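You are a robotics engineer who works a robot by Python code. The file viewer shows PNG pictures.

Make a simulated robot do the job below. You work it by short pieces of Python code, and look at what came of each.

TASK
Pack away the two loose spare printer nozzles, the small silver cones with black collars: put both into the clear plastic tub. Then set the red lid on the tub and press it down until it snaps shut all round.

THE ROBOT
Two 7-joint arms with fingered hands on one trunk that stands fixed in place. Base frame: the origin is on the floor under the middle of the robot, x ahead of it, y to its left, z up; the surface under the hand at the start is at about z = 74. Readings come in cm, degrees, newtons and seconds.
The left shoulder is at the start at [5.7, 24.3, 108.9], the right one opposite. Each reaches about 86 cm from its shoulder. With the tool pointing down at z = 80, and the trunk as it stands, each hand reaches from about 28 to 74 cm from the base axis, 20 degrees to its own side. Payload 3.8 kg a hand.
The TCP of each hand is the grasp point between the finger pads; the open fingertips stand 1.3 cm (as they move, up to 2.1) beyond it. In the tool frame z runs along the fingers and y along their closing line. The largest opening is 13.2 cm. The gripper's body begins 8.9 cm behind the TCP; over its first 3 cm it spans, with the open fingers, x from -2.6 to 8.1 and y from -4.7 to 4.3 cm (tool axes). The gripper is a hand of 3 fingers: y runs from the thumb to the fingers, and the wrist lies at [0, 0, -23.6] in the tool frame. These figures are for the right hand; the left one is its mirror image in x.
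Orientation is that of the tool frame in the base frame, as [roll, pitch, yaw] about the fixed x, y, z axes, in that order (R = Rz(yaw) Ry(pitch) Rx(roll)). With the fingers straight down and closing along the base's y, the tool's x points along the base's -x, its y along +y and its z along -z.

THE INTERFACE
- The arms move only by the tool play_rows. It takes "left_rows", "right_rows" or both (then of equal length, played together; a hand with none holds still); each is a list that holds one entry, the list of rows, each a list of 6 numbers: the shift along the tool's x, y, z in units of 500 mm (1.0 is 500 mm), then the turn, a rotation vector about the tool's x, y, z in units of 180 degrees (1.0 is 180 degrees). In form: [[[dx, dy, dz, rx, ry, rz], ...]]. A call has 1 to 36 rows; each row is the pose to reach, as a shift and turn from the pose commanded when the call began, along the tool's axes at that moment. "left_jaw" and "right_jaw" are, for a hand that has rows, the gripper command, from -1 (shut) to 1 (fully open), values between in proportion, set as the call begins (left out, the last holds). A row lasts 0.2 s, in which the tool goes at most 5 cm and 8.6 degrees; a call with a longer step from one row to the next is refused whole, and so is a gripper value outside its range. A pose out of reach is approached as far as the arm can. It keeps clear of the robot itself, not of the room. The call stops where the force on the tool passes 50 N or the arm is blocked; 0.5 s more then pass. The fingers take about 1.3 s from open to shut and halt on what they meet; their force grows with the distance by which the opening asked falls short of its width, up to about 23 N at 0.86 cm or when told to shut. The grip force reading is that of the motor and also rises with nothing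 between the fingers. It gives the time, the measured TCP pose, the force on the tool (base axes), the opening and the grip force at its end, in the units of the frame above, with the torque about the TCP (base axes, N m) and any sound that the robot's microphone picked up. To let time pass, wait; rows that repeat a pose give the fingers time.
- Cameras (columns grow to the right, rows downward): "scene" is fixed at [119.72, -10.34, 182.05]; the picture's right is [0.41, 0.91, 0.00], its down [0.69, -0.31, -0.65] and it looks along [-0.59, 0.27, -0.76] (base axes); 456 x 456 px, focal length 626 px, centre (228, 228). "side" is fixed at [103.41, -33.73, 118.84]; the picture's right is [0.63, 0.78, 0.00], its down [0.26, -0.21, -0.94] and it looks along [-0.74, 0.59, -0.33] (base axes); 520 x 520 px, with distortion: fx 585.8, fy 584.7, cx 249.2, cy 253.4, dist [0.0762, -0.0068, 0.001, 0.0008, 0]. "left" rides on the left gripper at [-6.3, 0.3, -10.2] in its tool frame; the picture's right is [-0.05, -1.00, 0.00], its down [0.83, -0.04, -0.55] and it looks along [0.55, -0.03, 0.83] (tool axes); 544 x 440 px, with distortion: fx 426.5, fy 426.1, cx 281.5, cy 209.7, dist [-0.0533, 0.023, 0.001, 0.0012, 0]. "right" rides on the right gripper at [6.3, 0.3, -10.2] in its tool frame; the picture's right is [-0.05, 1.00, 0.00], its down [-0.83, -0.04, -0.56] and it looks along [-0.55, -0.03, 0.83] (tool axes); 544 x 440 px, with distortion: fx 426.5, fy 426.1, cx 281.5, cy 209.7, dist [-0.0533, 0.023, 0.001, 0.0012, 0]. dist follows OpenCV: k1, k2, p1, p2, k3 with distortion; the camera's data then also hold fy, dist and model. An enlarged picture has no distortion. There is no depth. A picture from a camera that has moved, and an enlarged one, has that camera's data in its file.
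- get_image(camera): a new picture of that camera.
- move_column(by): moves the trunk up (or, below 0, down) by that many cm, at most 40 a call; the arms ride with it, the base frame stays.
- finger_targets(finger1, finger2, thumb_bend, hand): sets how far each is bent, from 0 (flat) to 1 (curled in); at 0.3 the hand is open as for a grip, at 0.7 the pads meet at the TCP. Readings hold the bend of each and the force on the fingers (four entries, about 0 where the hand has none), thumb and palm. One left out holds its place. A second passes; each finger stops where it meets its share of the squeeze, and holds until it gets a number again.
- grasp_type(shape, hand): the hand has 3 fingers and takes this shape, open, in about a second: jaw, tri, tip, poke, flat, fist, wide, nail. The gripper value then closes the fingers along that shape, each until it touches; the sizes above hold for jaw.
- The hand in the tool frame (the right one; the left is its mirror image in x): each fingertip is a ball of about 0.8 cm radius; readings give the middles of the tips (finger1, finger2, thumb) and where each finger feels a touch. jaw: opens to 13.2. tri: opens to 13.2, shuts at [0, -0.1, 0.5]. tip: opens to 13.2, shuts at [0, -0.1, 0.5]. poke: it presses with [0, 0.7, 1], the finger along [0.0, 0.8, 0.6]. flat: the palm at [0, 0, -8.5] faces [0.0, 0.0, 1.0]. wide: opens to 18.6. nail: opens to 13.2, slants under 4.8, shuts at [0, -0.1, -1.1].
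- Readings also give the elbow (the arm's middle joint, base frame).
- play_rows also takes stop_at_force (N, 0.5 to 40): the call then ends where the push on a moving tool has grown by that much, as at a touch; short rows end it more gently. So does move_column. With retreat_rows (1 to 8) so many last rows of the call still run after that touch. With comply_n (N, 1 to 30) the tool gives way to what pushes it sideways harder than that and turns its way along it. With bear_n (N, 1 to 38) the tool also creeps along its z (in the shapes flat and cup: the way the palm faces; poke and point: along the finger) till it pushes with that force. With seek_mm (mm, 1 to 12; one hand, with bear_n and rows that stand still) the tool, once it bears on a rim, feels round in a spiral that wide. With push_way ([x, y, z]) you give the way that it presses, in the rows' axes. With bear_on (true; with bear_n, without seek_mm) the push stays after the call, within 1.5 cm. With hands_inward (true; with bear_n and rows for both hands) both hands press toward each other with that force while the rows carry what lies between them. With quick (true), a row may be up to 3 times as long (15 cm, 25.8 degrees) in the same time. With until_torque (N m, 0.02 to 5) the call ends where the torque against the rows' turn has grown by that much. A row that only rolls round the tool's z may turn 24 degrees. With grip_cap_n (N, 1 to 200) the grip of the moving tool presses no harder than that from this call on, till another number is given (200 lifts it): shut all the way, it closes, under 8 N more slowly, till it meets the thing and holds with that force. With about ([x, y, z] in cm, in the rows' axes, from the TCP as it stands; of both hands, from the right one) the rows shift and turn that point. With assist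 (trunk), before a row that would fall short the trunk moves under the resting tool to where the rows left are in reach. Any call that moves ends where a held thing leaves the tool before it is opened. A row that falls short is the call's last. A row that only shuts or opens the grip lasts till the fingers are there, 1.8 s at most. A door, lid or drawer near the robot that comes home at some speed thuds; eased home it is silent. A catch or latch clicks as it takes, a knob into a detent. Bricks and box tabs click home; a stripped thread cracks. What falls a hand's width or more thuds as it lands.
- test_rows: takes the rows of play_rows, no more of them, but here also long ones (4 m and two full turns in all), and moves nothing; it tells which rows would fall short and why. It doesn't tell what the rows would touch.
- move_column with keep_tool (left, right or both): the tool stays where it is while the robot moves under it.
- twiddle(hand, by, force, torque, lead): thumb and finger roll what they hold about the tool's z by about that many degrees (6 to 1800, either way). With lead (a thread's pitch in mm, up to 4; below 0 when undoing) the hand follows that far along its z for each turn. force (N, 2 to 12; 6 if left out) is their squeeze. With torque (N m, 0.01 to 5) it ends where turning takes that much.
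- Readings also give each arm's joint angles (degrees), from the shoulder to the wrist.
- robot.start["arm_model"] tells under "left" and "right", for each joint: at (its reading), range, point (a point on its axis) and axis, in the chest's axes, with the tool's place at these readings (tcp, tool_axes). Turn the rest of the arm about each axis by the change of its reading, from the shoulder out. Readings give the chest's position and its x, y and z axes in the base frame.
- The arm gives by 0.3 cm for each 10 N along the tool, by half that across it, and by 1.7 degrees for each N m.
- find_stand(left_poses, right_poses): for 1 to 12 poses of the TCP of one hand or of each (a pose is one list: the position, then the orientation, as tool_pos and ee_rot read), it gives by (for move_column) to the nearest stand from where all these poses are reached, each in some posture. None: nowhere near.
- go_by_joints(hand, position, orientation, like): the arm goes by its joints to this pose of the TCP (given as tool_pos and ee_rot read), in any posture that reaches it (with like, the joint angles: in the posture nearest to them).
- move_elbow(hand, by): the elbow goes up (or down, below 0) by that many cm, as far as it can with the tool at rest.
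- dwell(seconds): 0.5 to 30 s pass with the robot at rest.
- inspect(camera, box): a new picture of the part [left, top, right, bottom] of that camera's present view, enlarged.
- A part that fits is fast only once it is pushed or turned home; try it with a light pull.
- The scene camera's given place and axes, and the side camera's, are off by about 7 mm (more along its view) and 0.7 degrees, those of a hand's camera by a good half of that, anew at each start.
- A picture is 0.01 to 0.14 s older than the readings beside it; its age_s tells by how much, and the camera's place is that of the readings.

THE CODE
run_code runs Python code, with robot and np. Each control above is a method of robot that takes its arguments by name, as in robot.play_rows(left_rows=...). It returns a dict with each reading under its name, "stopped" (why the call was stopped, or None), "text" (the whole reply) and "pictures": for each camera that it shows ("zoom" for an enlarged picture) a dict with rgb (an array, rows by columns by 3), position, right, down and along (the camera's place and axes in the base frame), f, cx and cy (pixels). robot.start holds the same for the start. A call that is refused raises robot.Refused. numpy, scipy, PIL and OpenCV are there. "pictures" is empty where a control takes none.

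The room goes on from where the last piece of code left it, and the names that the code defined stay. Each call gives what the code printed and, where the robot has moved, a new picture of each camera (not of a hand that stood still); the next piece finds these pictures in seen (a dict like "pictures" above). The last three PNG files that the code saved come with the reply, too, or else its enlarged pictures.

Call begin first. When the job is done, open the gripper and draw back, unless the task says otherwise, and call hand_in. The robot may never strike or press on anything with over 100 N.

Request:
begin()

```text
The code runs in /workdir/runs/start0.
t: 0.0
left_tool_pos: [34.77, 41.43, 108.35]
left_ee_rot: [-180.0, 0.0, -180.0]
left_wrist_force: [0.3, 0.2, 0.4]
left_moment: [0.01, -0.01, -0.01]
left_width: 13.22
left_grip_force: 0.1
left_shape: jaw
left_bend: [0.3, 0.3, 0.3]
left_finger forces: [0.0, 0.0, 0.0, 0.0, 0.1, 0.1]
left_fingertips: [[-1.17, 7.4, 0.54], [1.14, 7.38, 0.49], [0.03, -7.45, 0.47]]
left_joint angles: [12.2, 105.4, 45.9, 108.7, -64.0, 115.2, -54.4]
left_elbow: [11.78, 54.66, 118.25]
right_tool_pos: [43.84, 2.85, 106.66]
right_ee_rot: [180.0, -0.1, -180.0]
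right_wrist_force: [0.1, 0.2, 0.2]
right_moment: [0.0, 0.01, 0.0]
right_width: 13.19
right_grip_force: 0.1
right_shape: jaw
right_bend: [0.3, 0.3, 0.3]
right_finger forces: [0.0, 0.0, 0.1, 0.0, 0.0, 0.0]
right_fingertips: [[1.13, 7.35, 0.46], [-1.17, 7.43, 0.49], [0.01, -7.5, 0.37]]
right_joint angles: [124.3, 34.5, -57.0, 89.1, 103.7, -110.0, -3.4]
right_elbow: [39.75, -24.51, 119.6]
trunk travel left (down, up): [-39.8, 8.4]
chest position: [3.37, -0.04, 109.84]
chest axes: [[0.9127, 0.0, -0.4086], [0.0, 1.0, 0.0], [0.4086, 0.0, 0.9127]]
at 0 s; pictures: scene, right, left, side
```

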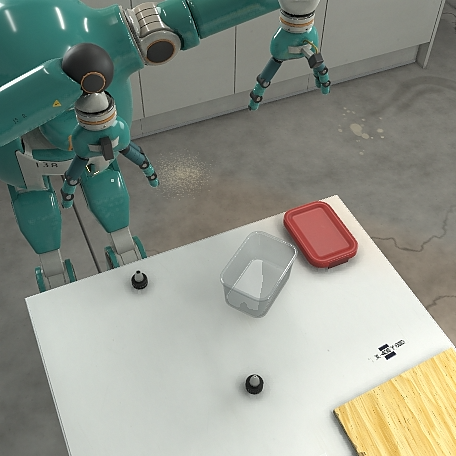

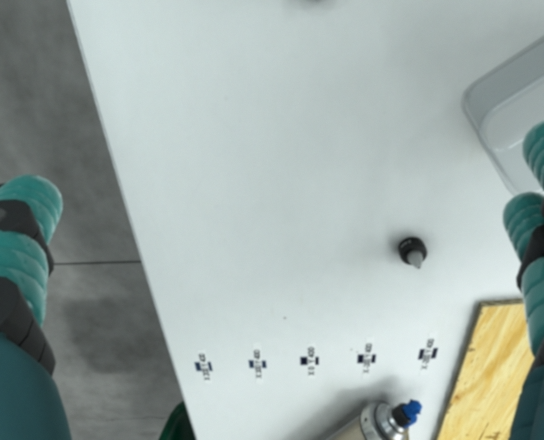

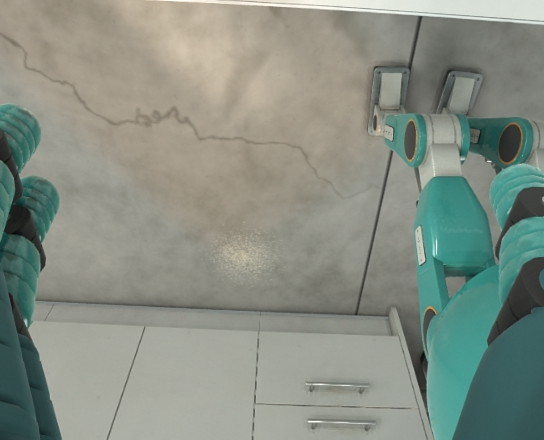

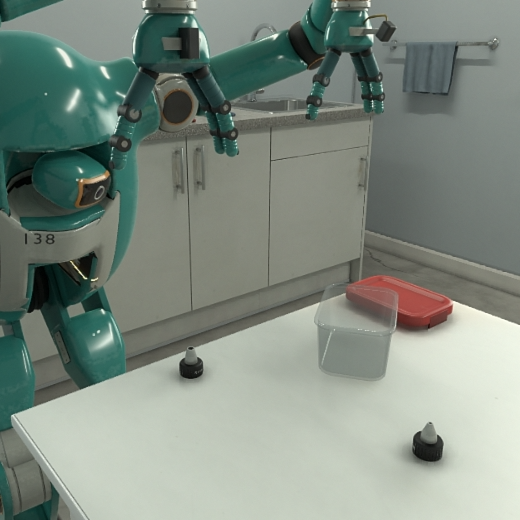

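```python
import cv2
from PIL import Image
print(robot.start.keys())
for k,v in robot.start['pictures'].items():
    print(k, {a:b for a,b in v.items() if a!='rgb'})
print(robot.start['arm_model'])
a=robot.inspect(camera='scene', box=[205,185,375,335])
b=robot.inspect(camera='side', box=[295,255,475,395])
c=robot.inspect(camera='side', box=[385,400,475,480])
print(a['text'])
print({k:v for k,v in a['pictures']['zoom'].items() if k!='rgb'}, a['pictures']['zoom']['rgb'].shape)
```

```text
dict_keys(['stopped', 'text', 't', 'left_tool_pos', 'left_ee_rot', 'left_wrist_force', 'left_moment', 'left_width', 'left_grip_force', 'left_shape', 'left_bend', 'left_finger forces', 'left_fingertips', 'left_joint angles', 'left_elbow', 'right_tool_pos', 'right_ee_rot', 'right_wrist_force', 'right_moment', 'right_width', 'right_grip_force', 'right_shape', 'right_bend', 'right_finger forces', 'right_fingertips', 'right_joint angles', 'right_elbow', 'trunk travel left (down, up)', 'chest position', 'chest axes', 'pictures', 'arm_model'])
scene {'position': array([119.72, -10.34, 182.05]), 'right': array([0.4119, 0.9112, 0.    ]), 'down': array([ 0.6922, -0.3129, -0.6504]), 'along': array([-0.5926,  0.2679, -0.7596]), 'f': 626.4, 'cx': 228.0, 'cy': 228.0, 'age_s': 0.051}
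right {'position': array([ 37.48,   3.27, 116.94]), 'right': array([ 5.180e-02,  9.986e-01, -8.000e-04]), 'down': array([ 0.8307, -0.0426,  0.5552]), 'along': array([ 0.5544, -0.0294, -0.8317]), 'f': 426.5, 'cx': 281.5, 'cy': 209.7, 'fy': 426.1, 'dist': array([-0.0533,  0.023 ,  0.001 ,  0.0012,  0.    ]), 'model': 'radial', 'age_s': 0.029}
left {'position': array([ 41.03,  41.86, 118.46]), 'right': array([ 0.053 , -0.9986,  0.0015]), 'down': array([-0.8319, -0.0433,  0.5532]), 'along': array([-0.5523, -0.0307, -0.8331]), 'f': 426.5, 'cx': 281.5, 'cy': 209.7, 'fy': 426.1, 'dist': array([-0.0533,  0.023 ,  0.001 ,  0.0012,  0.    ]), 'model': 'radial', 'age_s': 0.02}
side {'position': array([103.41, -33.73, 118.84]), 'right': array([0.6266, 0.7793, 0.    ]), 'down': array([ 0.2585, -0.2078, -0.9434]), 'along': array([-0.7352,  0.5911, -0.3317]), 'f': 585.8, 'cx': 249.2, 'cy': 253.4, 'fy': 584.7, 'dist': array([ 0.0762, -0.0068,  0.001 ,  0.0008,  0.    ]), 'model': 'radial', 'age_s': 0.061}
{'left': {'at': [12.23, 105.36, 45.91, 108.75, -63.98, 115.16, -54.36], 'range': [[-66.0, 170.0], [-23.0, 147.0], [-147.0, 147.0], [2.0, 144.0], [-164.0, 164.0], [-115.0, 115.0], [-172.0, 172.0]], 'point': [[2.0, 17.39, 0.0], [2.43, 24.28, 0.04], [2.5, 33.6, 2.61], [4.21, 54.68, 11.02], [9.47, 52.15, 19.11], [19.54, 41.49, 33.06], [21.79, 41.49, 28.04]], 'axis': [[0.0, -0.9553, -0.2955], [0.9773, -0.0626, 0.2024], [-0.0068, -0.9641, -0.2655], [0.8493, 0.1346, -0.5104], [-0.4976, 0.5267, -0.6892], [0.5308, 0.8133, 0.2383], [-0.4094, -0.0002, 0.9124]], 'slides': [False, False, False, False, False, False, False], 'tcp': [29.22, 41.49, 11.49], 'tool_axes': [[-0.9124, -0.0011, -0.4094], [-0.0011, 1.0, -0.0003], [0.4094, 0.0002, -0.9124]]}, 'right': {'at': [124.34, 34.49, -57.04, 89.15, 103.69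, -110.05, -3.39], 'range': [[-66.0, 170.0], [-23.0, 147.0], [-147.0, 147.0], [2.0, 144.0], [-164.0, 164.0], [-115.0, 115.0], [-172.0, 172.0]], 'point': [[2.0, -17.39, 0.0], [3.68, -23.35, 3.05], [11.31, -24.56, 8.87], [28.8, -24.59, 23.44], [30.29, -16.08, 28.4], [28.49, 2.9, 35.2], [30.74, 2.9, 30.18]], 'axis': [[0.0, -0.9553, 0.2955], [0.5641, -0.244, -0.7888], [0.7884, -0.1249, 0.6024], [-0.6069, -0.3184, 0.7282], [-0.0891, 0.9377, 0.3358], [0.911, -0.0595, 0.4081], [0.4088, 0.0, -0.9126]], 'slides': [False, False, False, False, False, False, False], 'tcp': [38.15, 2.9, 13.63], 'tool_axes': [[-0.9126, 0.0004, -0.4088], [0.0003, 1.0, 0.0002], [0.4088, 0.0, -0.9126]]}}
2.68 times; it has an f, cx and cy of its own
{'position': array([119.72, -10.34, 182.05]), 'right': array([0.4119, 0.9112, 0.    ]), 'down': array([ 0.6922, -0.3129, -0.6504]), 'along': array([-0.5926,  0.2679, -0.7596]), 'f': 1680.3, 'cx': 61.7, 'cy': 142.2, 'age_s': 0.051} (456, 456, 3)
at 0 s; pictures: 002_zoom.png, 003_zoom.png, 004_zoom.png
```

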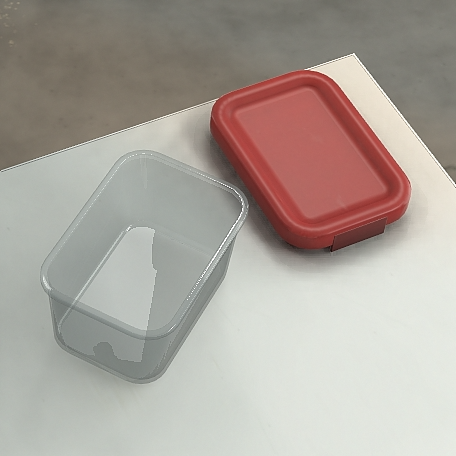

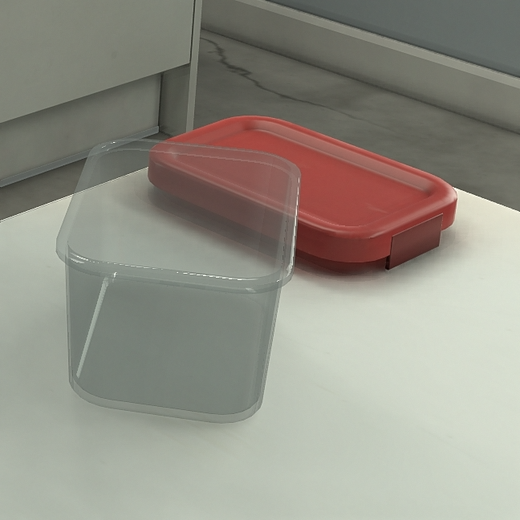

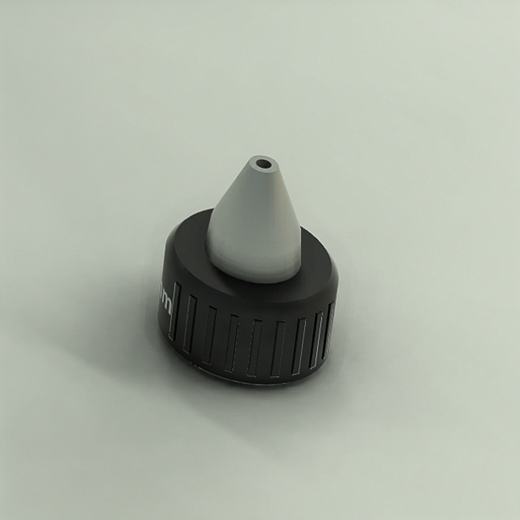

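```python
from scipy.spatial.transform import Rotation as Rot
from scipy.optimize import least_squares
np.set_printoptions(precision=2, suppress=True)
Z0=[a['pictures']['zoom'],b['pictures']['zoom'],c['pictures']['zoom']]
def K(p):
    return np.array([[p['f'],0,p['cx']],[0,p.get('fy',p['f']),p['cy']],[0,0,1.]])
def Rc(p): return np.array([p['right'],p['down'],p['along']],float).T
def ray(p,u,v):
    d=np.array(p.get('dist',np.zeros(5)),float)
    xy=cv2.undistortPoints(np.array([[[u,v]]],float),K(p),d)[0,0]
    r=Rc(p)@np.array([xy[0],xy[1],1.]); return np.array(p['position'],float), r/np.linalg.norm(r)
def onz(p,u,v,z):
    o,r=ray(p,u,v); return o+r*(z-o[2])/r[2]
def proj(p,X):
    X=np.atleast_2d(np.array(X,float)); q=(X-np.array(p['position']))@Rc(p)
    d=np.array(p.get('dist',np.zeros(5)),float)
    return cv2.projectPoints(q,np.zeros(3),np.zeros(3),K(p),d)[0][:,0]
def tri(obs):
    A=np.zeros((3,3));B=np.zeros(3);rs=[]
    for p,u,v in obs:
        o,r=ray(p,u,v);M=np.eye(3)-np.outer(r,r);A+=M;B+=M@o;rs.append((o,M))
    X=np.linalg.solve(A,B)
    return X,[float(np.round(np.linalg.norm(M@(X-o)),2)) for o,M in rs]
S=robot.start['pictures']
print(tri([(S['scene'],254.5,376),(S['side'],430.5,424),(S['right'],418,267)]))
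print(tri([(S['scene'],138,272),(S['side'],191,348)]))
print('corner',tri([(S['scene'],25,298),(S['side'],11,416)]))
a1=robot.inspect(camera='scene', box=[100,240,180,320])
a2=robot.inspect(camera='side', box=[150,320,230,400])
a3=robot.inspect(camera='side', box=[385,260,465,340])
```

```text
(array([72.42, 17.06, 78.47]), [1.1, 0.47, 0.77])
(array([43.81,  4.14, 80.69]), [0.01, 0.01])
corner (array([ 37.91, -18.02,  76.84]), [0.25, 0.25])
at 0 s; pictures: 005_zoom.png, 006_zoom.png, 007_zoom.png
```

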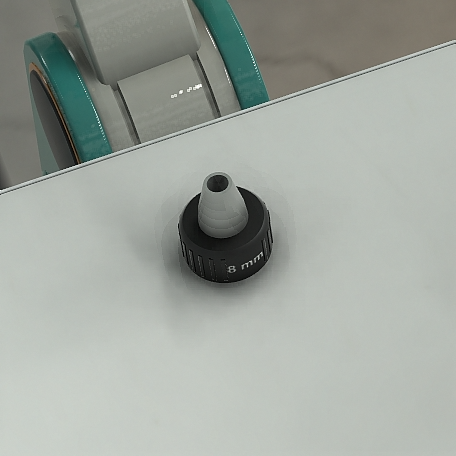

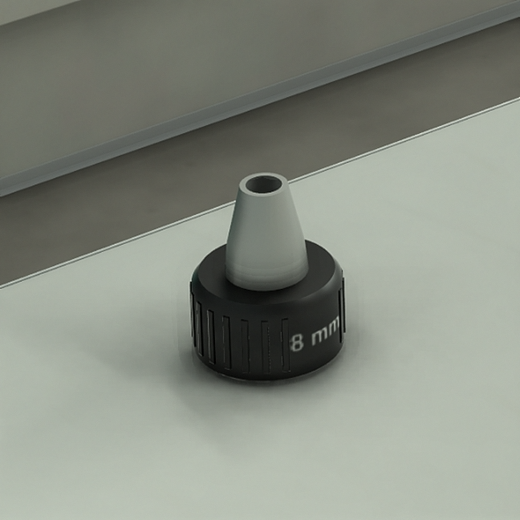

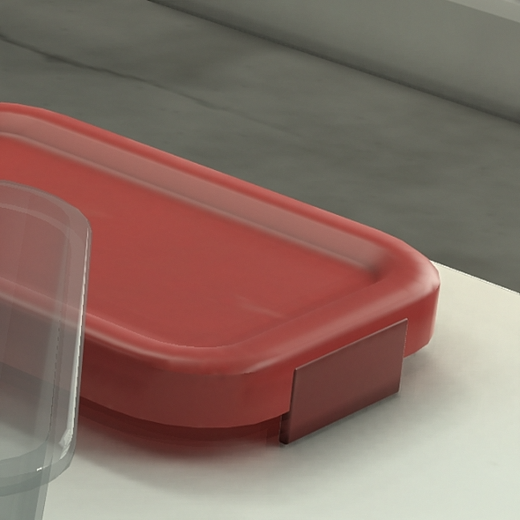

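```python
Z1=[a1['pictures']['zoom'],a2['pictures']['zoom'],a3['pictures']['zoom']]
print('noz A tip',tri([(Z1[0],218,182),(Z1[1],263,183)]))
print('noz B tip',tri([(S['scene'],254.5,376),(Z0[2],263,164)]))
print('tab',tri([(Z0[0],331,251),(Z0[1],387,269)]),tri([(Z0[0],384,232),(Z0[1],439,247)]),tri([(Z0[0],333,234),(Z0[1],392,236)]))
print('tub corners',tri([(Z0[0],135,152),(Z0[1],100,143)]),tri([(Z0[0],247,195),(Z0[1],297,165)]),tri([(Z0[0],165,335),(Z0[1],285,283)]),tri([(Z0[0],43,285),(Z0[1],59,255)]))
last=dict(robot.start)
def upd(r):
    global last
    last=r; return r
def pose(h):
    return np.array(last[h+'_tool_pos'],float), Rot.from_euler('xyz',last[h+'_ee_rot'],degrees=True)
def RR(yaw,tilt=0,roll=0):
    # fingers down; yaw 0 = closing along base y
    return Rot.from_euler('z',yaw,degrees=True)*Rot.from_euler('xyz',[180,0,180],degrees=True)*Rot.from_euler('yx',[tilt,roll],degrees=True)
def mkrows(h,wps,step=3.0,astep=7.0,n=None):
    p0,R0=pose(h); rows=[]; pp,Rp=p0,R0
    for p,R in wps:
        p=np.array(p,float); R=Rp if R is None else R
        rv=(Rp.inv()*R).as_rotvec()
        m=n or int(max(1,np.ceil(np.linalg.norm(p-pp)/step),np.ceil(np.degrees(np.linalg.norm(rv))/astep)))
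        for i in range(1,m+1):
            s=i/m; q=pp+(p-pp)*s; Q=Rp*Rot.from_rotvec(rv*s)
            rows.append(list(R0.inv().apply(q-p0)/50)+list((R0.inv()*Q).as_rotvec()/np.pi))
        pp,Rp=p,R
    return [[float(x) for x in r] for r in rows]
def show(h,r=None):
    r=r or last
    print(h,'t',r['t'],'stop',r['stopped'],'pos',r[h+'_tool_pos'],'rot',r[h+'_ee_rot'],'F',r[h+'_wrist_force'],'M',r[h+'_moment'],'w',r[h+'_width'],'g',r[h+'_grip_force'],'ff',r[h+'_finger forces'],'q',r[h+'_joint angles'],'elb',r[h+'_elbow'])
    ex=[l for l in r['text'].split('\n') if not l.startswith(('left_','right_','t:','trunk travel','chest'))]
    if ex: print('   ',ex)
def move(h,p,R=None,step=3.0,astep=7.0,jaw=None,hold=0,n=None,**kw):
    rows=mkrows(h,[(p,R)],step,astep,n); rows+= [rows[-1]]*hold
    assert len(rows)<=36,len(rows)
    k={h+'_rows':[rows]}
    if jaw is not None: k[h+'_jaw']=jaw
    r=upd(robot.play_rows(**k,**kw)); show(h); return r
def test(h,wps):
    rows=mkrows(h,wps,step=5,astep=8)
    if len(rows)>36: rows=mkrows(h,wps,n=36//len(wps))
    r=robot.test_rows(**{h+'_rows':[rows]}); print(r['text']); return r
test('right',[([36,4,98],RR(0))])
test('right',[([44,4,76],RR(0))])
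test('right',[([72,17,90],RR(0)),([72,17,76],RR(0))])
test('left',[([72,17,90],RR(0)),([72,17,76],RR(0))])
```

```text
noz A tip (array([43.71,  4.18, 80.61]), [0.03, 0.03])
noz B tip (array([73.57, 15.51, 80.29]), [0.27, 0.27])
tab (array([55.8 , 41.45, 76.42]), [0.41, 0.41]) (array([55.82, 46.31, 76.28]), [0.41, 0.41]) (array([55.77, 41.45, 78.45]), [0.31, 0.31])
tub corners (array([45.97, 28.8 , 83.97]), [0.42, 0.42]) (array([53.65, 34.79, 83.9 ]), [0.04, 0.04]) (array([62.1 , 23.47, 83.95]), [0.23, 0.23]) (array([54.62, 17.21, 84.25]), [0.48, 0.48])
every row is in reach
right fingertips at the last pose, as now bent (base frame): [[34.8, 11.5, 97.5], [37.2, 11.5, 97.5], [36.0, -3.4, 97.6]]
every row is in reach
right fingertips at the last pose, as now bent (base frame): [[42.8, 11.5, 75.5], [45.2, 11.5, 75.5], [44.0, -3.4, 75.6]]
right hand would fall short: row 5, 6, 7, 8, 9, 10, 11 (row 5: the arm is stretched; short by 2.9 cm and 0.0 degrees; no clear posture reaches the last pose from here; with assist the robot looks for a place from which the rows are in reach)
right fingertips at the last pose, as now bent (base frame): [[70.8, 24.4, 75.6], [73.2, 24.4, 75.6], [72.0, 9.5, 75.7]]
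left hand would fall short: row 6, 7, 8, 9, 10, 11, 12, 13 (row 6: joint 2 at its end (1 is at the shoulder); short by 2.5 cm and 0.0 degrees; the last pose is in reach with the trunk moved by -10.0 cm; with assist the robot looks for a place from which the rows are in reach)
left fingertips at the last pose, as now bent (base frame): [[73.3, 24.5, 75.6], [70.9, 24.5, 75.6], [72.1, 9.6, 75.7]]
at 0 s; pictures: scene, side
```

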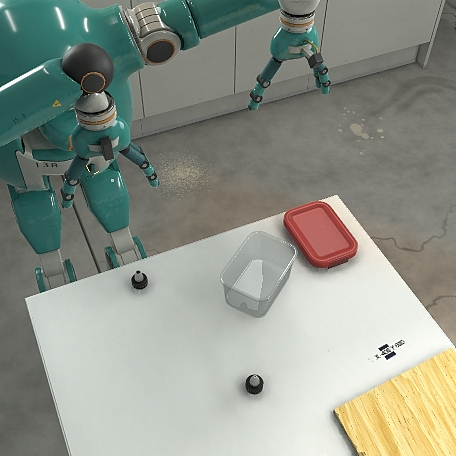

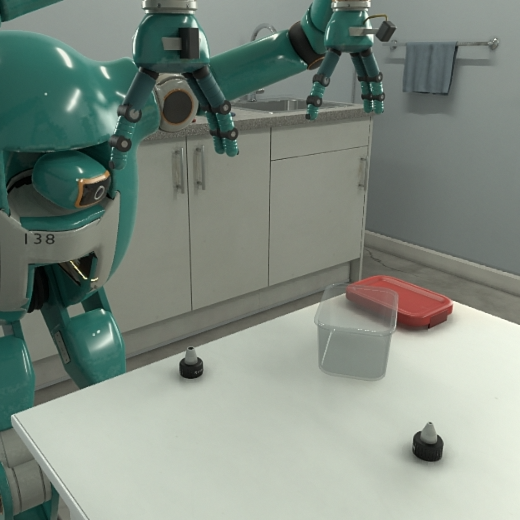

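```python
V={}
def snap(name,cams):
    for cam in cams:
        p=robot.get_image(camera=cam)['pictures'][cam]; V[name+'_'+cam]=p
def save(name,img): Image.fromarray(img).save(name+'.png')
move('right',[42,4,96],RR(0)); snap('v1',['right'])
move('right',[44,20,98],RR(0)); snap('v2',['right'])
save('v1',V['v1_right']['rgb']);save('v2',V['v2_right']['rgb'])
```

```text
right t 1.3 stop None pos [42.25, 3.85, 96.02] rot [180.0, -0.1, -180.0] F [-0.6, 1.0, 0.5] M [-0.02, 0.01, -0.02] w 13.19 g 0.0 ff [0.0, 0.1, 0.0, 0.0, 0.0, 0.0] q [119.1, 35.4, -69.3, 99.8, 99.9, -95.3, 1.3] elb [39.78, -25.42, 116.07]
    ["right joints allow a turn about the tool's z of: [200.0, -170.0]"]
right t 3.0 stop None pos [43.64, 20.19, 97.98] rot [-179.9, -0.2, -180.0] F [-0.5, 0.1, 0.1] M [-0.03, 0.0, 0.02] w 13.19 g 0.1 ff [0.0, 0.0, 0.0, 0.0, 0.1, 0.1] q [130.3, 5.8, -71.1, 57.4, 99.6, -96.4, -9.5] elb [35.69, -8.5, 117.87]
    ["right joints allow a turn about the tool's z of: [180.0, -160.0]"]
at 3 s; pictures: scene, right, side, v1.png, v2.png
```

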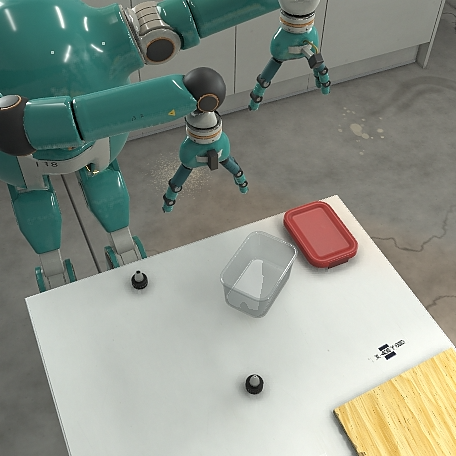

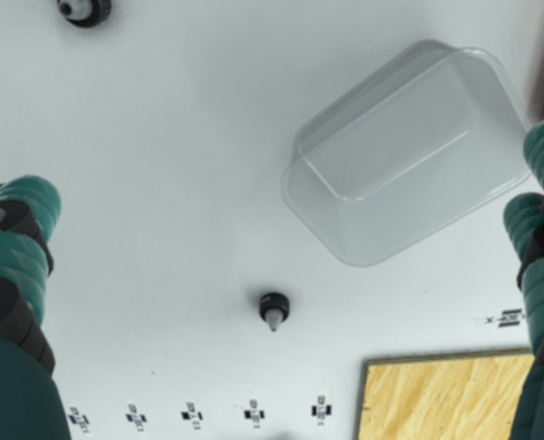

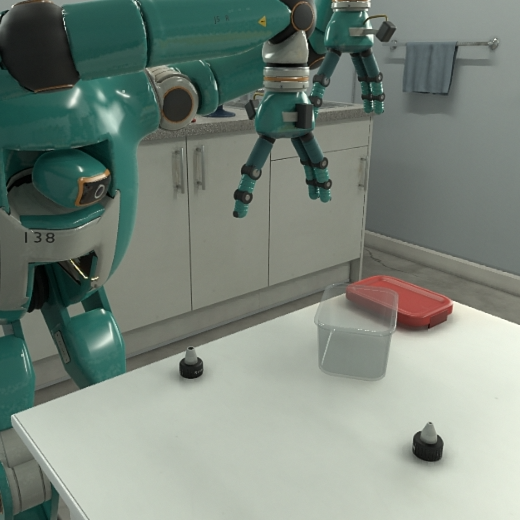

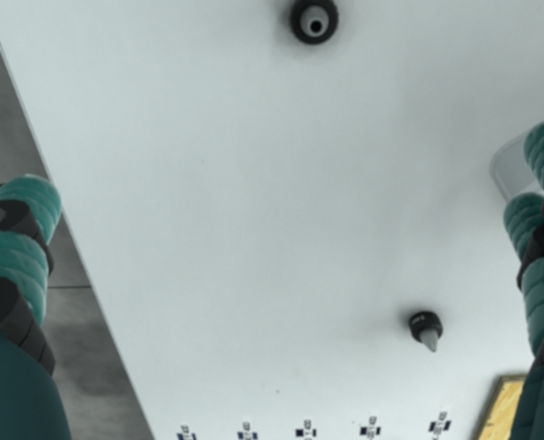

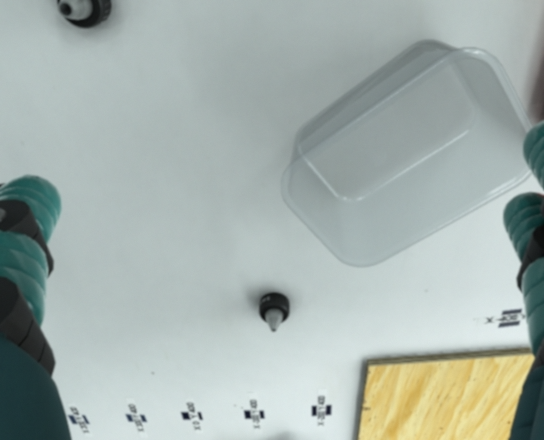

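```python
upd(robot.dwell(seconds=0.5)); show('right')
snap('v2b',['right'])
print('A',tri([(V['v1_right'],316,26),(V['v2_right'],65.5,9)]))
print('B',tri([(V['v1_right'],433,349),(V['v2_right'],274,329),(S['right'],418,267)]))
print(V['v2_right']['position'],V['v2b_right']['position'])
z=robot.inspect(camera='right',box=[270,20,544,280]); V['z2tub']=z['pictures']['zoom']
z=robot.inspect(camera='right',box=[230,270,320,350]); V['z2B']=z['pictures']['zoom']
z=robot.inspect(camera='right',box=[40,0,130,70]); V['z2A']=z['pictures']['zoom']
```

```text
right t 3.5 stop None pos [43.65, 20.16, 97.99] rot [180.0, -0.1, -180.0] F [-1.0, 0.1, 0.1] M [0.01, -0.02, 0.0] w 13.19 g 0.0 ff [0.0, 0.0, 0.1, 0.0, 0.1, 0.0] q [130.2, 6.0, -71.0, 57.8, 99.5, -96.3, -9.3] elb [36.0, -8.65, 118.04]
A (array([40.9 ,  6.04, 78.24]), [0.09, 0.09])
B (array([72.31, 17.8 , 78.3 ]), [0.12, 0.14, 0.06])
[ 37.46  20.52 108.24] [ 37.33  20.45 108.3 ]
at 4 s; pictures: scene, side, 020_zoom.png, 021_zoom.png, 022_zoom.png
```

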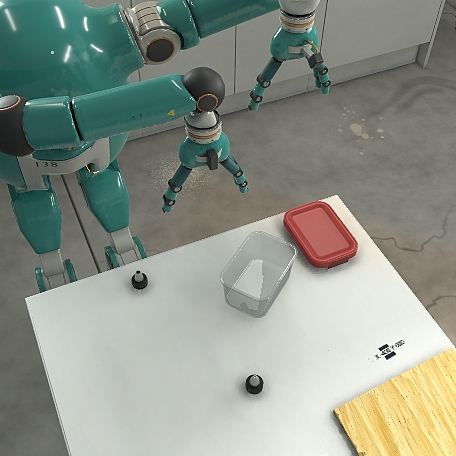

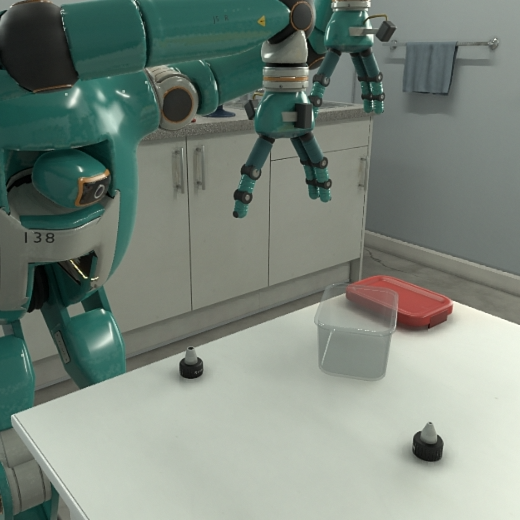

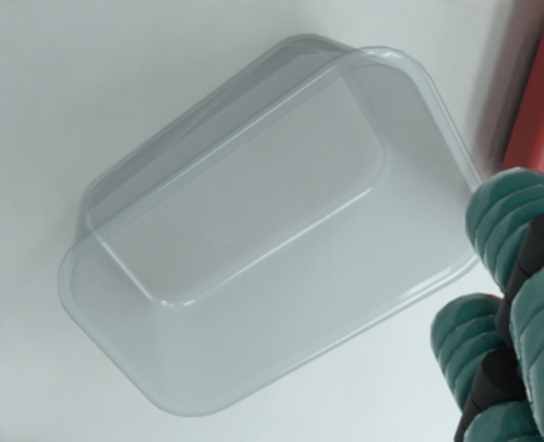

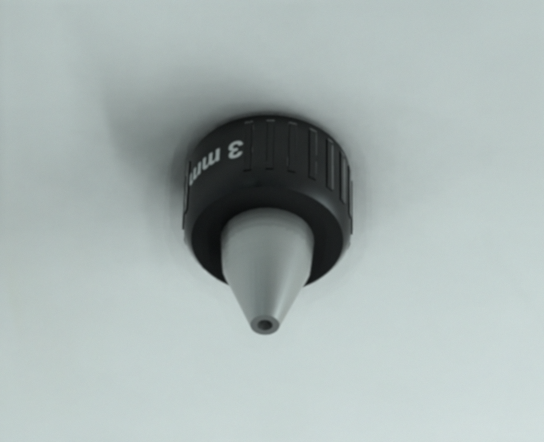

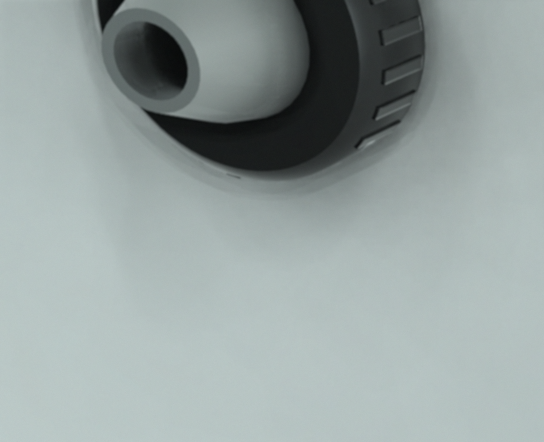

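```python
def go(h,p,R=None,**kw):
    kw.setdefault('hold',2)
    return move(h,p,R,**kw)
go('right',[38,10,94],RR(0)); upd(robot.dwell(seconds=0.5)); snap('v3',['right'])
go('right',[42,-6,96],RR(60)); upd(robot.dwell(seconds=0.5)); snap('v4',['right'])
save('v3',V['v3_right']['rgb']);save('v4',V['v4_right']['rgb'])
test('left',[([60,45,100],RR(0))])
test('left',[([60,45,100],RR(0)),([60,25,100],RR(-53))])
print(robot.find_stand(left_poses=[[72.3,17.8,75.5,180,0,180],[47,46,76,180,0,180],[51.5,28,84,180,0,127],[51.5,28,76,180,0,127]])['text'])
```

```text
right t 5.1 stop None pos [38.25, 10.16, 93.81] rot [180.0, 0.1, 179.9] F [-0.2, -0.2, -0.1] M [-0.02, 0.05, 0.0] w 13.19 g 0.0 ff [0.0, 0.0, 0.0, 0.0, 0.0, 0.0] q [120.3, 24.7, -70.8, 97.3, 97.5, -93.3, 9.2] elb [39.82, -19.77, 115.77]
    ["right joints allow a turn about the tool's z of: [200.0, -180.0]"]
right t 7.9 stop None pos [41.85, -6.09, 96.16] rot [-179.8, -0.1, -119.8] F [0.0, -0.2, 0.3] M [-0.05, -0.01, 0.0] w 13.19 g 0.0 ff [0.1, 0.0, 0.0, 0.0, 0.0, 0.1] q [111.7, 51.5, -63.2, 113.4, 100.3, -98.6, -62.2] elb [37.84, -35.39, 115.01]
    ["right joints allow a turn about the tool's z of: [240.0, -110.0]"]
left hand would fall short: row 6 (row 6: joint 2 at its end (1 is at the shoulder); short by 1.8 cm and 0.0 degrees; another posture of the arm reaches the last pose; with assist the robot looks for a place from which the rows are in reach)
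left fingertips at the last pose, as now bent (base frame): [[61.2, 52.5, 99.5], [58.8, 52.5, 99.5], [60.0, 37.6, 99.6]]
left hand would fall short: row 6, 7, 8, 9, 10, 11, 12, 13 (row 6: joint 2 at its end (1 is at the shoulder); short by 1.8 cm and 0.0 degrees; another posture of the arm reaches the last pose; with assist the robot looks for a place from which the rows are in reach)
left fingertips at the last pose, as now bent (base frame): [[66.7, 28.6, 99.5], [65.2, 30.5, 99.5], [54.1, 20.6, 99.6]]
by: None
at 8 s; pictures: scene, right, side, v3.png, v4.png
```

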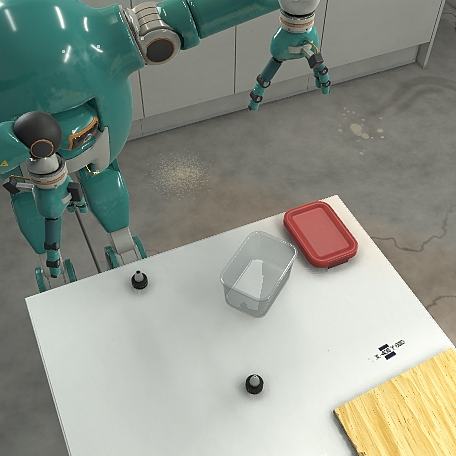

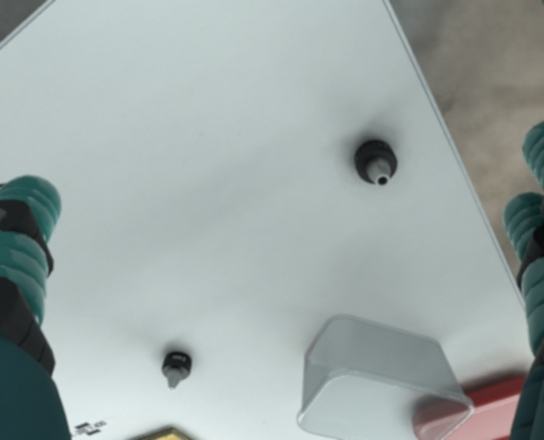

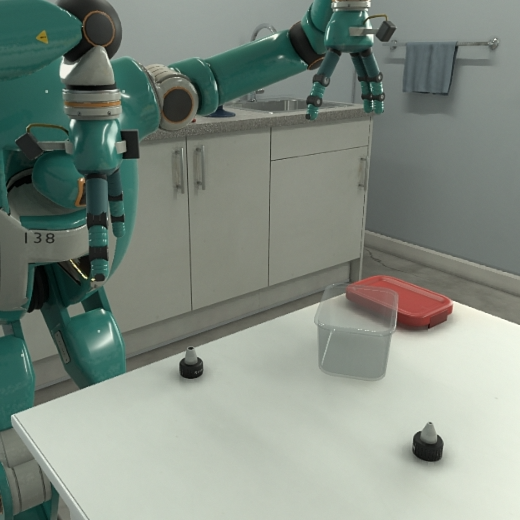

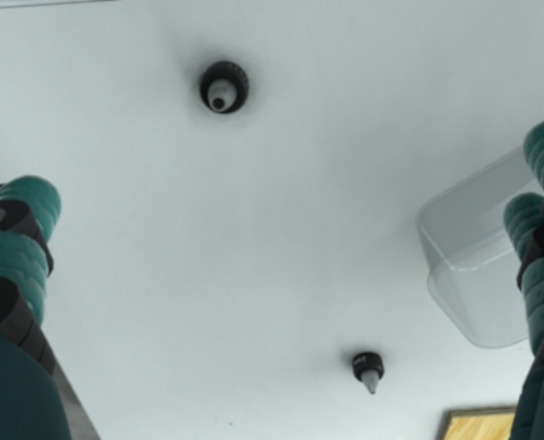

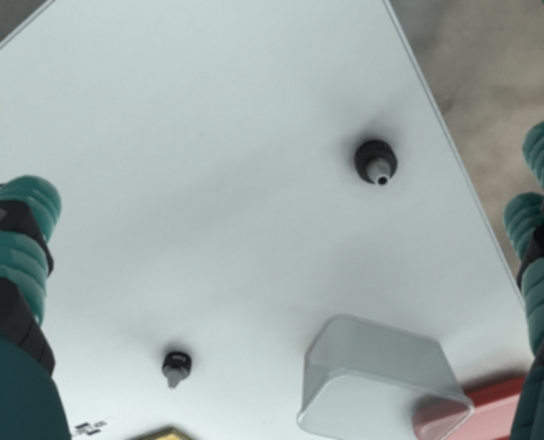

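```python
print('A',tri([(V['v1_right'],316,26),(V['v2b_right'],65.5,9),(V['v3_right'],218.5,103.5),(V['v4_right'],382.5,180.5)]))
print('B',tri([(V['v1_right'],433,349),(V['v2b_right'],274,329),(S['right'],418,267),(V['v3_right'],372.5,392),(V['v4_right'],172,387)]))
def eul(R): return [float(x) for x in R.as_euler('xyz',degrees=True)]
def fs(h,poses):
    return robot.find_stand(**{h+'_poses':[list(map(float,p))+eul(R) for p,R in poses]})['text']
for h in ['left','right']:
    for nm,p in [('A',[41,6,75.5]),('B',[72.3,17.8,75.5]),('tub',[51.5,28,76]),('tubtop',[51.5,28,95]),('lid',[46,46,76])]:
        print(h,nm,[(y,fs(h,[(p,RR(y))])) for y in [0,-53,37,127]])
```

```text
A (array([40.88,  6.08, 78.35]), [0.11, 0.12, 0.05, 0.07])
B (array([72.35, 17.83, 78.26]), [0.13, 0.02, 0.05, 0.01, 0.14])
left A [(0, 'by: 0.0'), (-53, 'by: 0.0'), (37, 'by: 0.0'), (127, 'by: 0.0')]
left B [(0, 'by: None'), (-53, 'by: None'), (37, 'by: None'), (127, 'by: None')]
left tub [(0, 'by: 0.0'), (-53, 'by: 0.0'), (37, 'by: 0.0'), (127, 'by: 0.0')]
left tubtop [(0, 'by: 0.0'), (-53, 'by: 0.0'), (37, 'by: 0.0'), (127, 'by: 0.0')]
left lid [(0, 'by: 0.0'), (-53, 'by: 0.0'), (37, 'by: 0.0'), (127, 'by: 0.0')]
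right A [(0, 'by: 0.0'), (-53, 'by: 0.0'), (37, 'by: 0.0'), (127, 'by: 0.0')]
right B [(0, 'by: None'), (-53, 'by: None'), (37, 'by: None'), (127, 'by: None')]
right tub [(0, 'by: None'), (-53, 'by: None'), (37, 'by: None'), (127, 'by: None')]
right tubtop [(0, 'by: None'), (-53, 'by: None'), (37, 'by: None'), (127, 'by: None')]
right lid [(0, 'by: None'), (-53, 'by: None'), (37, 'by: None'), (127, 'by: None')]
at 8 s; pictures: scene, side
```

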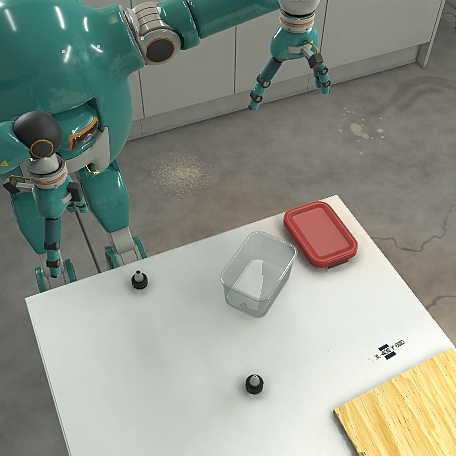

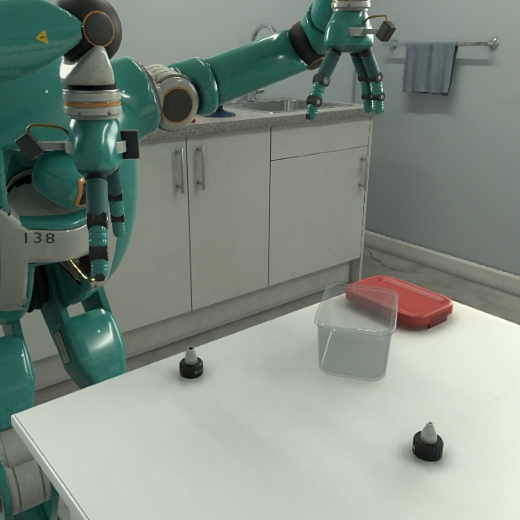

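```python
AM=robot.start['arm_model']
def fk(h,q,chest=None):
    m=AM[h]; cp=np.array(last['chest position']) if chest is None else chest[0]
    cR=np.array(last['chest axes']).T if chest is None else chest[1]
    R=np.eye(3);t=np.zeros(3);pts=[]
    for i in range(7):
        p=np.array(m['point'][i]);ax=np.array(m['axis'][i]);ax=ax/np.linalg.norm(ax)
        pts.append(cp+cR@(R@p+t))
        Ri=Rot.from_rotvec(ax*np.radians(q[i]-m['at'][i])).as_matrix()
        t=t+R@(p-Ri@p); R=R@Ri
    return cp+cR@(R@np.array(m['tcp'])+t), cR@R@np.array(m['tool_axes']).T, np.array(pts)
for h in ['left','right']:
    p,R,pts=fk(h,last[h+'_joint angles']); print(p,Rot.from_matrix(R).as_euler('xyz',degrees=True),last[h+'_tool_pos'],last[h+'_ee_rot'],pts[3],last[h+'_elbow'])
print(last['chest position'],last['chest axes'],last['trunk travel left (down, up)'])
def ik(h,p,R,q0,w=0.003,chest=None):
    rg=np.array(AM[h]['range']);q0=np.clip(q0,rg[:,0]+.5,rg[:,1]-.5)
    def f(q):
        a,B,_=fk(h,q,chest)
        return np.r_[a-p,Rot.from_matrix(B@R.as_matrix().T).as_rotvec()*30,w*(q-q0)]
    s=least_squares(f,q0,bounds=(rg[:,0],rg[:,1]))
    return s.x,np.linalg.norm(s.fun[:6])
qm=np.array([100,35,60,90,-100,95,0.])
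for q0 in [qm,np.array([100,35,-60,90,100,-95,0.]),np.array(last['left_joint angles'])]:
  print('seed',q0)
  for nm,p,R in [('A',[41,6,75.5],RR(0)),('B',[72.3,17.8,75.5],RR(0)),('B-15',[72.3,17.8,75.5],RR(0,-15)),('B+15',[72.3,17.8,75.5],RR(0,15)),('tub',[51.5,28,76],RR(37)),('tubtop',[51.5,28,90],RR(-53)),('lid',[46,46,76],RR(0)),('lid180',[46,46,76],RR(180))]:
    q,e=ik('left',np.array(p),R,q0); print(nm,q.round(0),round(e,2),fk('left',q)[2][3],R.apply([0,0,1]))
```

```text
[ 34.88  41.53 108.39] [ 180.      0.12 -179.95] [34.77, 41.42, 108.35] [-180.0, 0.1, -180.0] [ 11.89  54.78 118.14] [11.79, 54.74, 118.15]
[41.93 -6.   96.13] [-179.79   -0.04 -119.8 ] [41.84, -6.11, 96.16] [-179.8, -0.1, -119.9] [ 37.99 -35.18 114.85] [37.84, -35.39, 115.01]
[3.46, 0.07, 109.94] [[0.9138, 0.0, -0.4062], [0.0, 1.0, 0.0], [0.4062, 0.0, 0.9138]] [-39.8, 8.4]
seed [ 100.   35.   60.   90. -100.   95.    0.]
A [  64.   29.  -42.  112. -128.  115.  -17.] 0.0 [30.62 31.83 88.2 ] [ 0.  0. -1.]
B [ 100.   18.  -18.   11. -147.   82.  -82.] 2.53 [ 39.8   20.74 104.76] [ 0.  0. -1.]
B-15 [  84.   22.  -18.   44. -151.   84.  -71.] 0.0 [37.38 25.74 96.76] [ 0.26  0.   -0.97]
B+15 [ 102.   21.  -51.   11. -112.   89.  -80.] 7.34 [ 39.87  20.98 105.02] [-0.26  0.   -0.97]
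tub [  54.   41.  -12.   97. -132.  115.  -22.] 0.0 [26.47 40.48 89.03] [-0.  0. -1.]
tubtop [  73.   61.  -25.  101. -103.  115.  -97.] 0.0 [ 30.42  45.52 101.67] [ 0.  0. -1.]
lid [  36.   58.    4.   96. -122.  107.  -77.] 0.0 [17.23 49.96 92.47] [ 0.  0. -1.]
lid180 [  37.   49.   12.   96. -133.  115.   96.] 0.0 [18.11 46.84 88.88] [-0. -0. -1.]
seed [100.  35. -60.  90. 100. -95.   0.]
A [  64.   29.  -42.  112.   52. -115.  163.] 0.0 [30.62 31.84 88.21] [ 0.  0. -1.]
B [103.  21. -77.  11.  92. -77. 101.] 2.52 [ 39.81  20.75 104.78] [ 0.  0. -1.]
B-15 [ 94.  34. -62.  44.  68. -71. 120.] 0.0 [ 38.88  29.37 102.33] [ 0.26  0.   -0.97]
B+15 [104.  22. -80.  11.  97. -86. 100.] 7.33 [ 39.88  20.99 105.05] [-0.26  0.   -0.97]
tub [ 116.   70. -116.  105.   90.  -54. -172.] 3.19 [ 32.49  44.   116.67] [-0.  0. -1.]
tubtop [ 92.  76. -59. 101.  93. -94.  85.] 0.0 [ 29.35  48.   111.57] [ 0.  0. -1.]
lid [ 74.  93. -71.  98.  94. -65. 113.] 0.0 [ 19.89  53.8  111.98] [ 0.  0. -1.]
lid180 [ 72.  93. -69.  97.  93. -66. -67.] 0.0 [ 19.8   53.86 111.73] [-0. -0. -1.]
seed [ 14.6 105.1  43.5 109.  -64.1 115.2 -54.2]
A [-66. 147.  77. 123. -95.  53. -10.] 10.5 [ 29.49  43.34 116.11] [ 0.  0. -1.]
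B [-66. 147.  74.  85. -78.  47. -52.] 18.85 [ 29.48  43.39 116.01] [ 0.  0. -1.]
B-15 [  86.   27.  -31.   44. -139.   80.  -67.] 0.01 [37.82 27.34 98.14] [ 0.26  0.   -0.97]
B+15 [-66. 147.  76.  82. -68.  56. -58.] 22.54 [ 29.49  43.36 116.06] [-0.26  0.   -0.97]
tub [  57.   48.  -20.   97. -124.  109.  -17.] 0.0 [26.83 42.98 91.75] [-0.  0. -1.]
tubtop [ -40.  146.   55.   92.  -60.   67. -107.] 0.0 [ 27.3   42.21 124.01] [ 0.  0. -1.]
lid [  36.   70.   -8.   96. -110.   95.  -71.] 0.0 [16.93 52.84 97.91] [ 0.  0. -1.]
lid180 [  37.   49.   12.   96. -133.  115.   96.] 0.0 [18.11 46.85 88.89] [-0. -0. -1.]
at 8 s; pictures: none, as the robot has not moved
```

```python
go('right',[40,-28,102],RR(30))
q,e=ik('left',np.array([56,42,100.]),RR(0),np.array([90,65,-50,85,-95,95,-70.]));print(q,e,fk('left',q)[2])
r=upd(robot.go_by_joints(hand='left',position=[56,42,100],orientation=eul(RR(0)),like=[float(x) for x in q])); show('left')
upd(robot.dwell(seconds=0.5)); snap('l1',['left'])
```

```text
right t 10.6 stop None pos [40.02, -27.98, 101.88] rot [179.8, 0.3, -150.4] F [0.0, 0.4, 0.0] M [-0.02, 0.03, -0.01] w 13.19 g 0.1 ff [0.1, 0.0, 0.1, 0.0, 0.0, 0.0] q [103.6, 91.7, -53.0, 121.4, 112.1, -101.3, -61.1] elb [22.54, -51.23, 118.31]
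    ["right joints allow a turn about the tool's z of: [230.0, -110.0]"]
[ 95.78  78.2  -47.36  74.15 -90.4  109.12 -70.63] 0.0005056234125123517 [[  5.29  17.48 109.16]
 [  8.02  23.72 110.29]
 [ 13.47  31.66 111.1 ]
 [ 28.48  48.54 113.91]
 [ 37.96  48.35 117.01]
 [ 56.    42.01 123.64]
 [ 56.    42.   118.14]]
left t 14.0 stop None pos [56.05, 41.87, 99.96] rot [-179.9, 0.2, -180.0] F [-0.1, -0.4, -0.6] M [-0.02, -0.01, -0.03] w 13.22 g 0.1 ff [0.1, 0.1, 0.0, 0.0, 0.0, 0.1] q [95.6, 78.2, -46.5, 74.0, -90.7, 109.3, -70.9] elb [28.52, 48.41, 113.59]
at 15 s; pictures: scene, right, left, side
```

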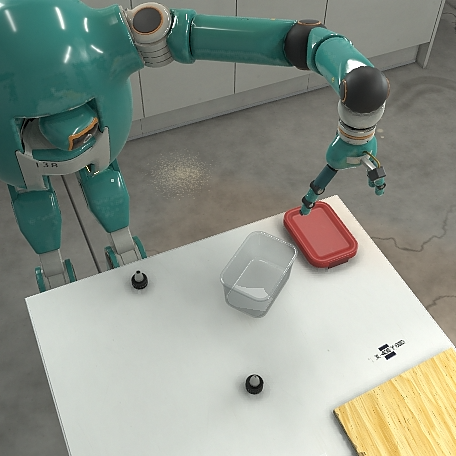

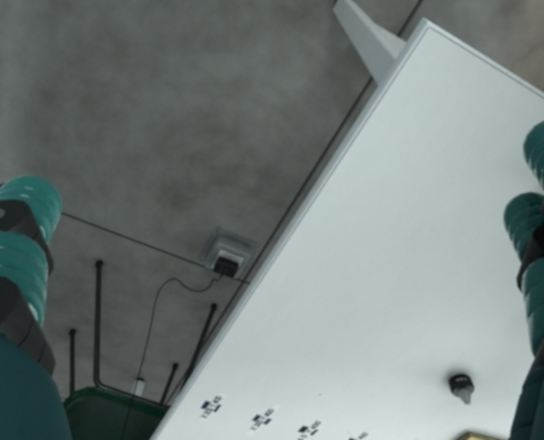

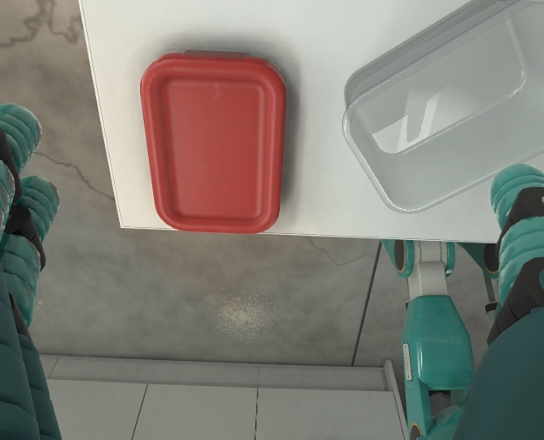

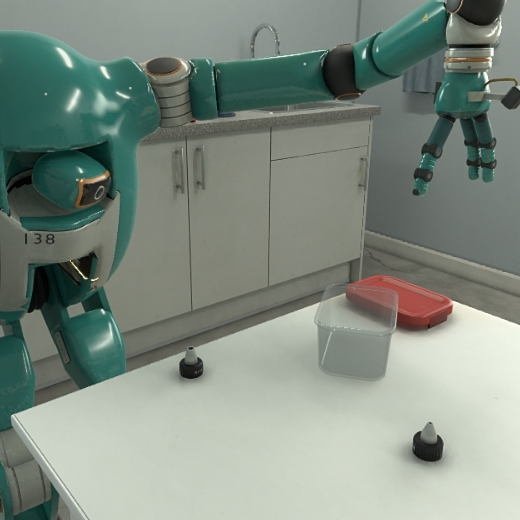

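```python
def settle(h='left'):
    upd(robot.dwell(seconds=0.5))
def view(name,p,R,h='left'):
    go(h,p,R); settle(); snap(name,[h]); V[name+'_'+h]['tool']=pose(h); save(name,V[name+'_'+h]['rgb'])
V['l1_left']['tool']=pose('left')
view('l2',[53,46,89],RR(0))
view('l3',[57,27,98],RR(0))
view('l4',[55,22,94],RR(-53))
```

```text
left t 16.0 stop None pos [52.98, 46.25, 89.27] rot [180.0, -0.2, 180.0] F [0.7, 0.2, 0.5] M [0.01, 0.03, 0.01] w 13.22 g 0.0 ff [0.0, 0.0, 0.0, 0.1, 0.0, 0.0] q [82.2, 87.0, -53.5, 82.4, -85.9, 91.3, -73.5] elb [23.43, 51.98, 111.86]
    ["left joints allow a turn about the tool's z of: [90.0, -240.0]"]
left t 18.7 stop None pos [56.74, 26.95, 97.45] rot [180.0, -0.2, 180.0] F [0.3, 1.1, -0.2] M [-0.03, 0.0, 0.01] w 13.22 g 0.1 ff [0.1, 0.1, 0.0, 0.0, 0.1, 0.0] q [102.8, 67.1, -56.7, 83.9, -87.0, 104.5, -48.9] elb [33.14, 43.79, 113.69]
    ["left joints allow a turn about the tool's z of: [120.0, -220.0]"]
left t 21.2 stop None pos [55.12, 21.96, 94.19] rot [179.8, -0.2, 126.8] F [0.1, -0.3, 0.0] M [0.0, 0.03, -0.01] w 13.22 g 0.0 ff [0.0, 0.1, 0.0, 0.0, 0.0, 0.0] q [100.0, 63.3, -56.8, 90.9, -88.8, 101.9, -92.7] elb [34.46, 42.42, 111.65]
    ["left joints allow a turn about the tool's z of: [80.0, -260.0]"]
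at 22 s; pictures: scene, left, side, l2.png, l3.png, l4.png
```

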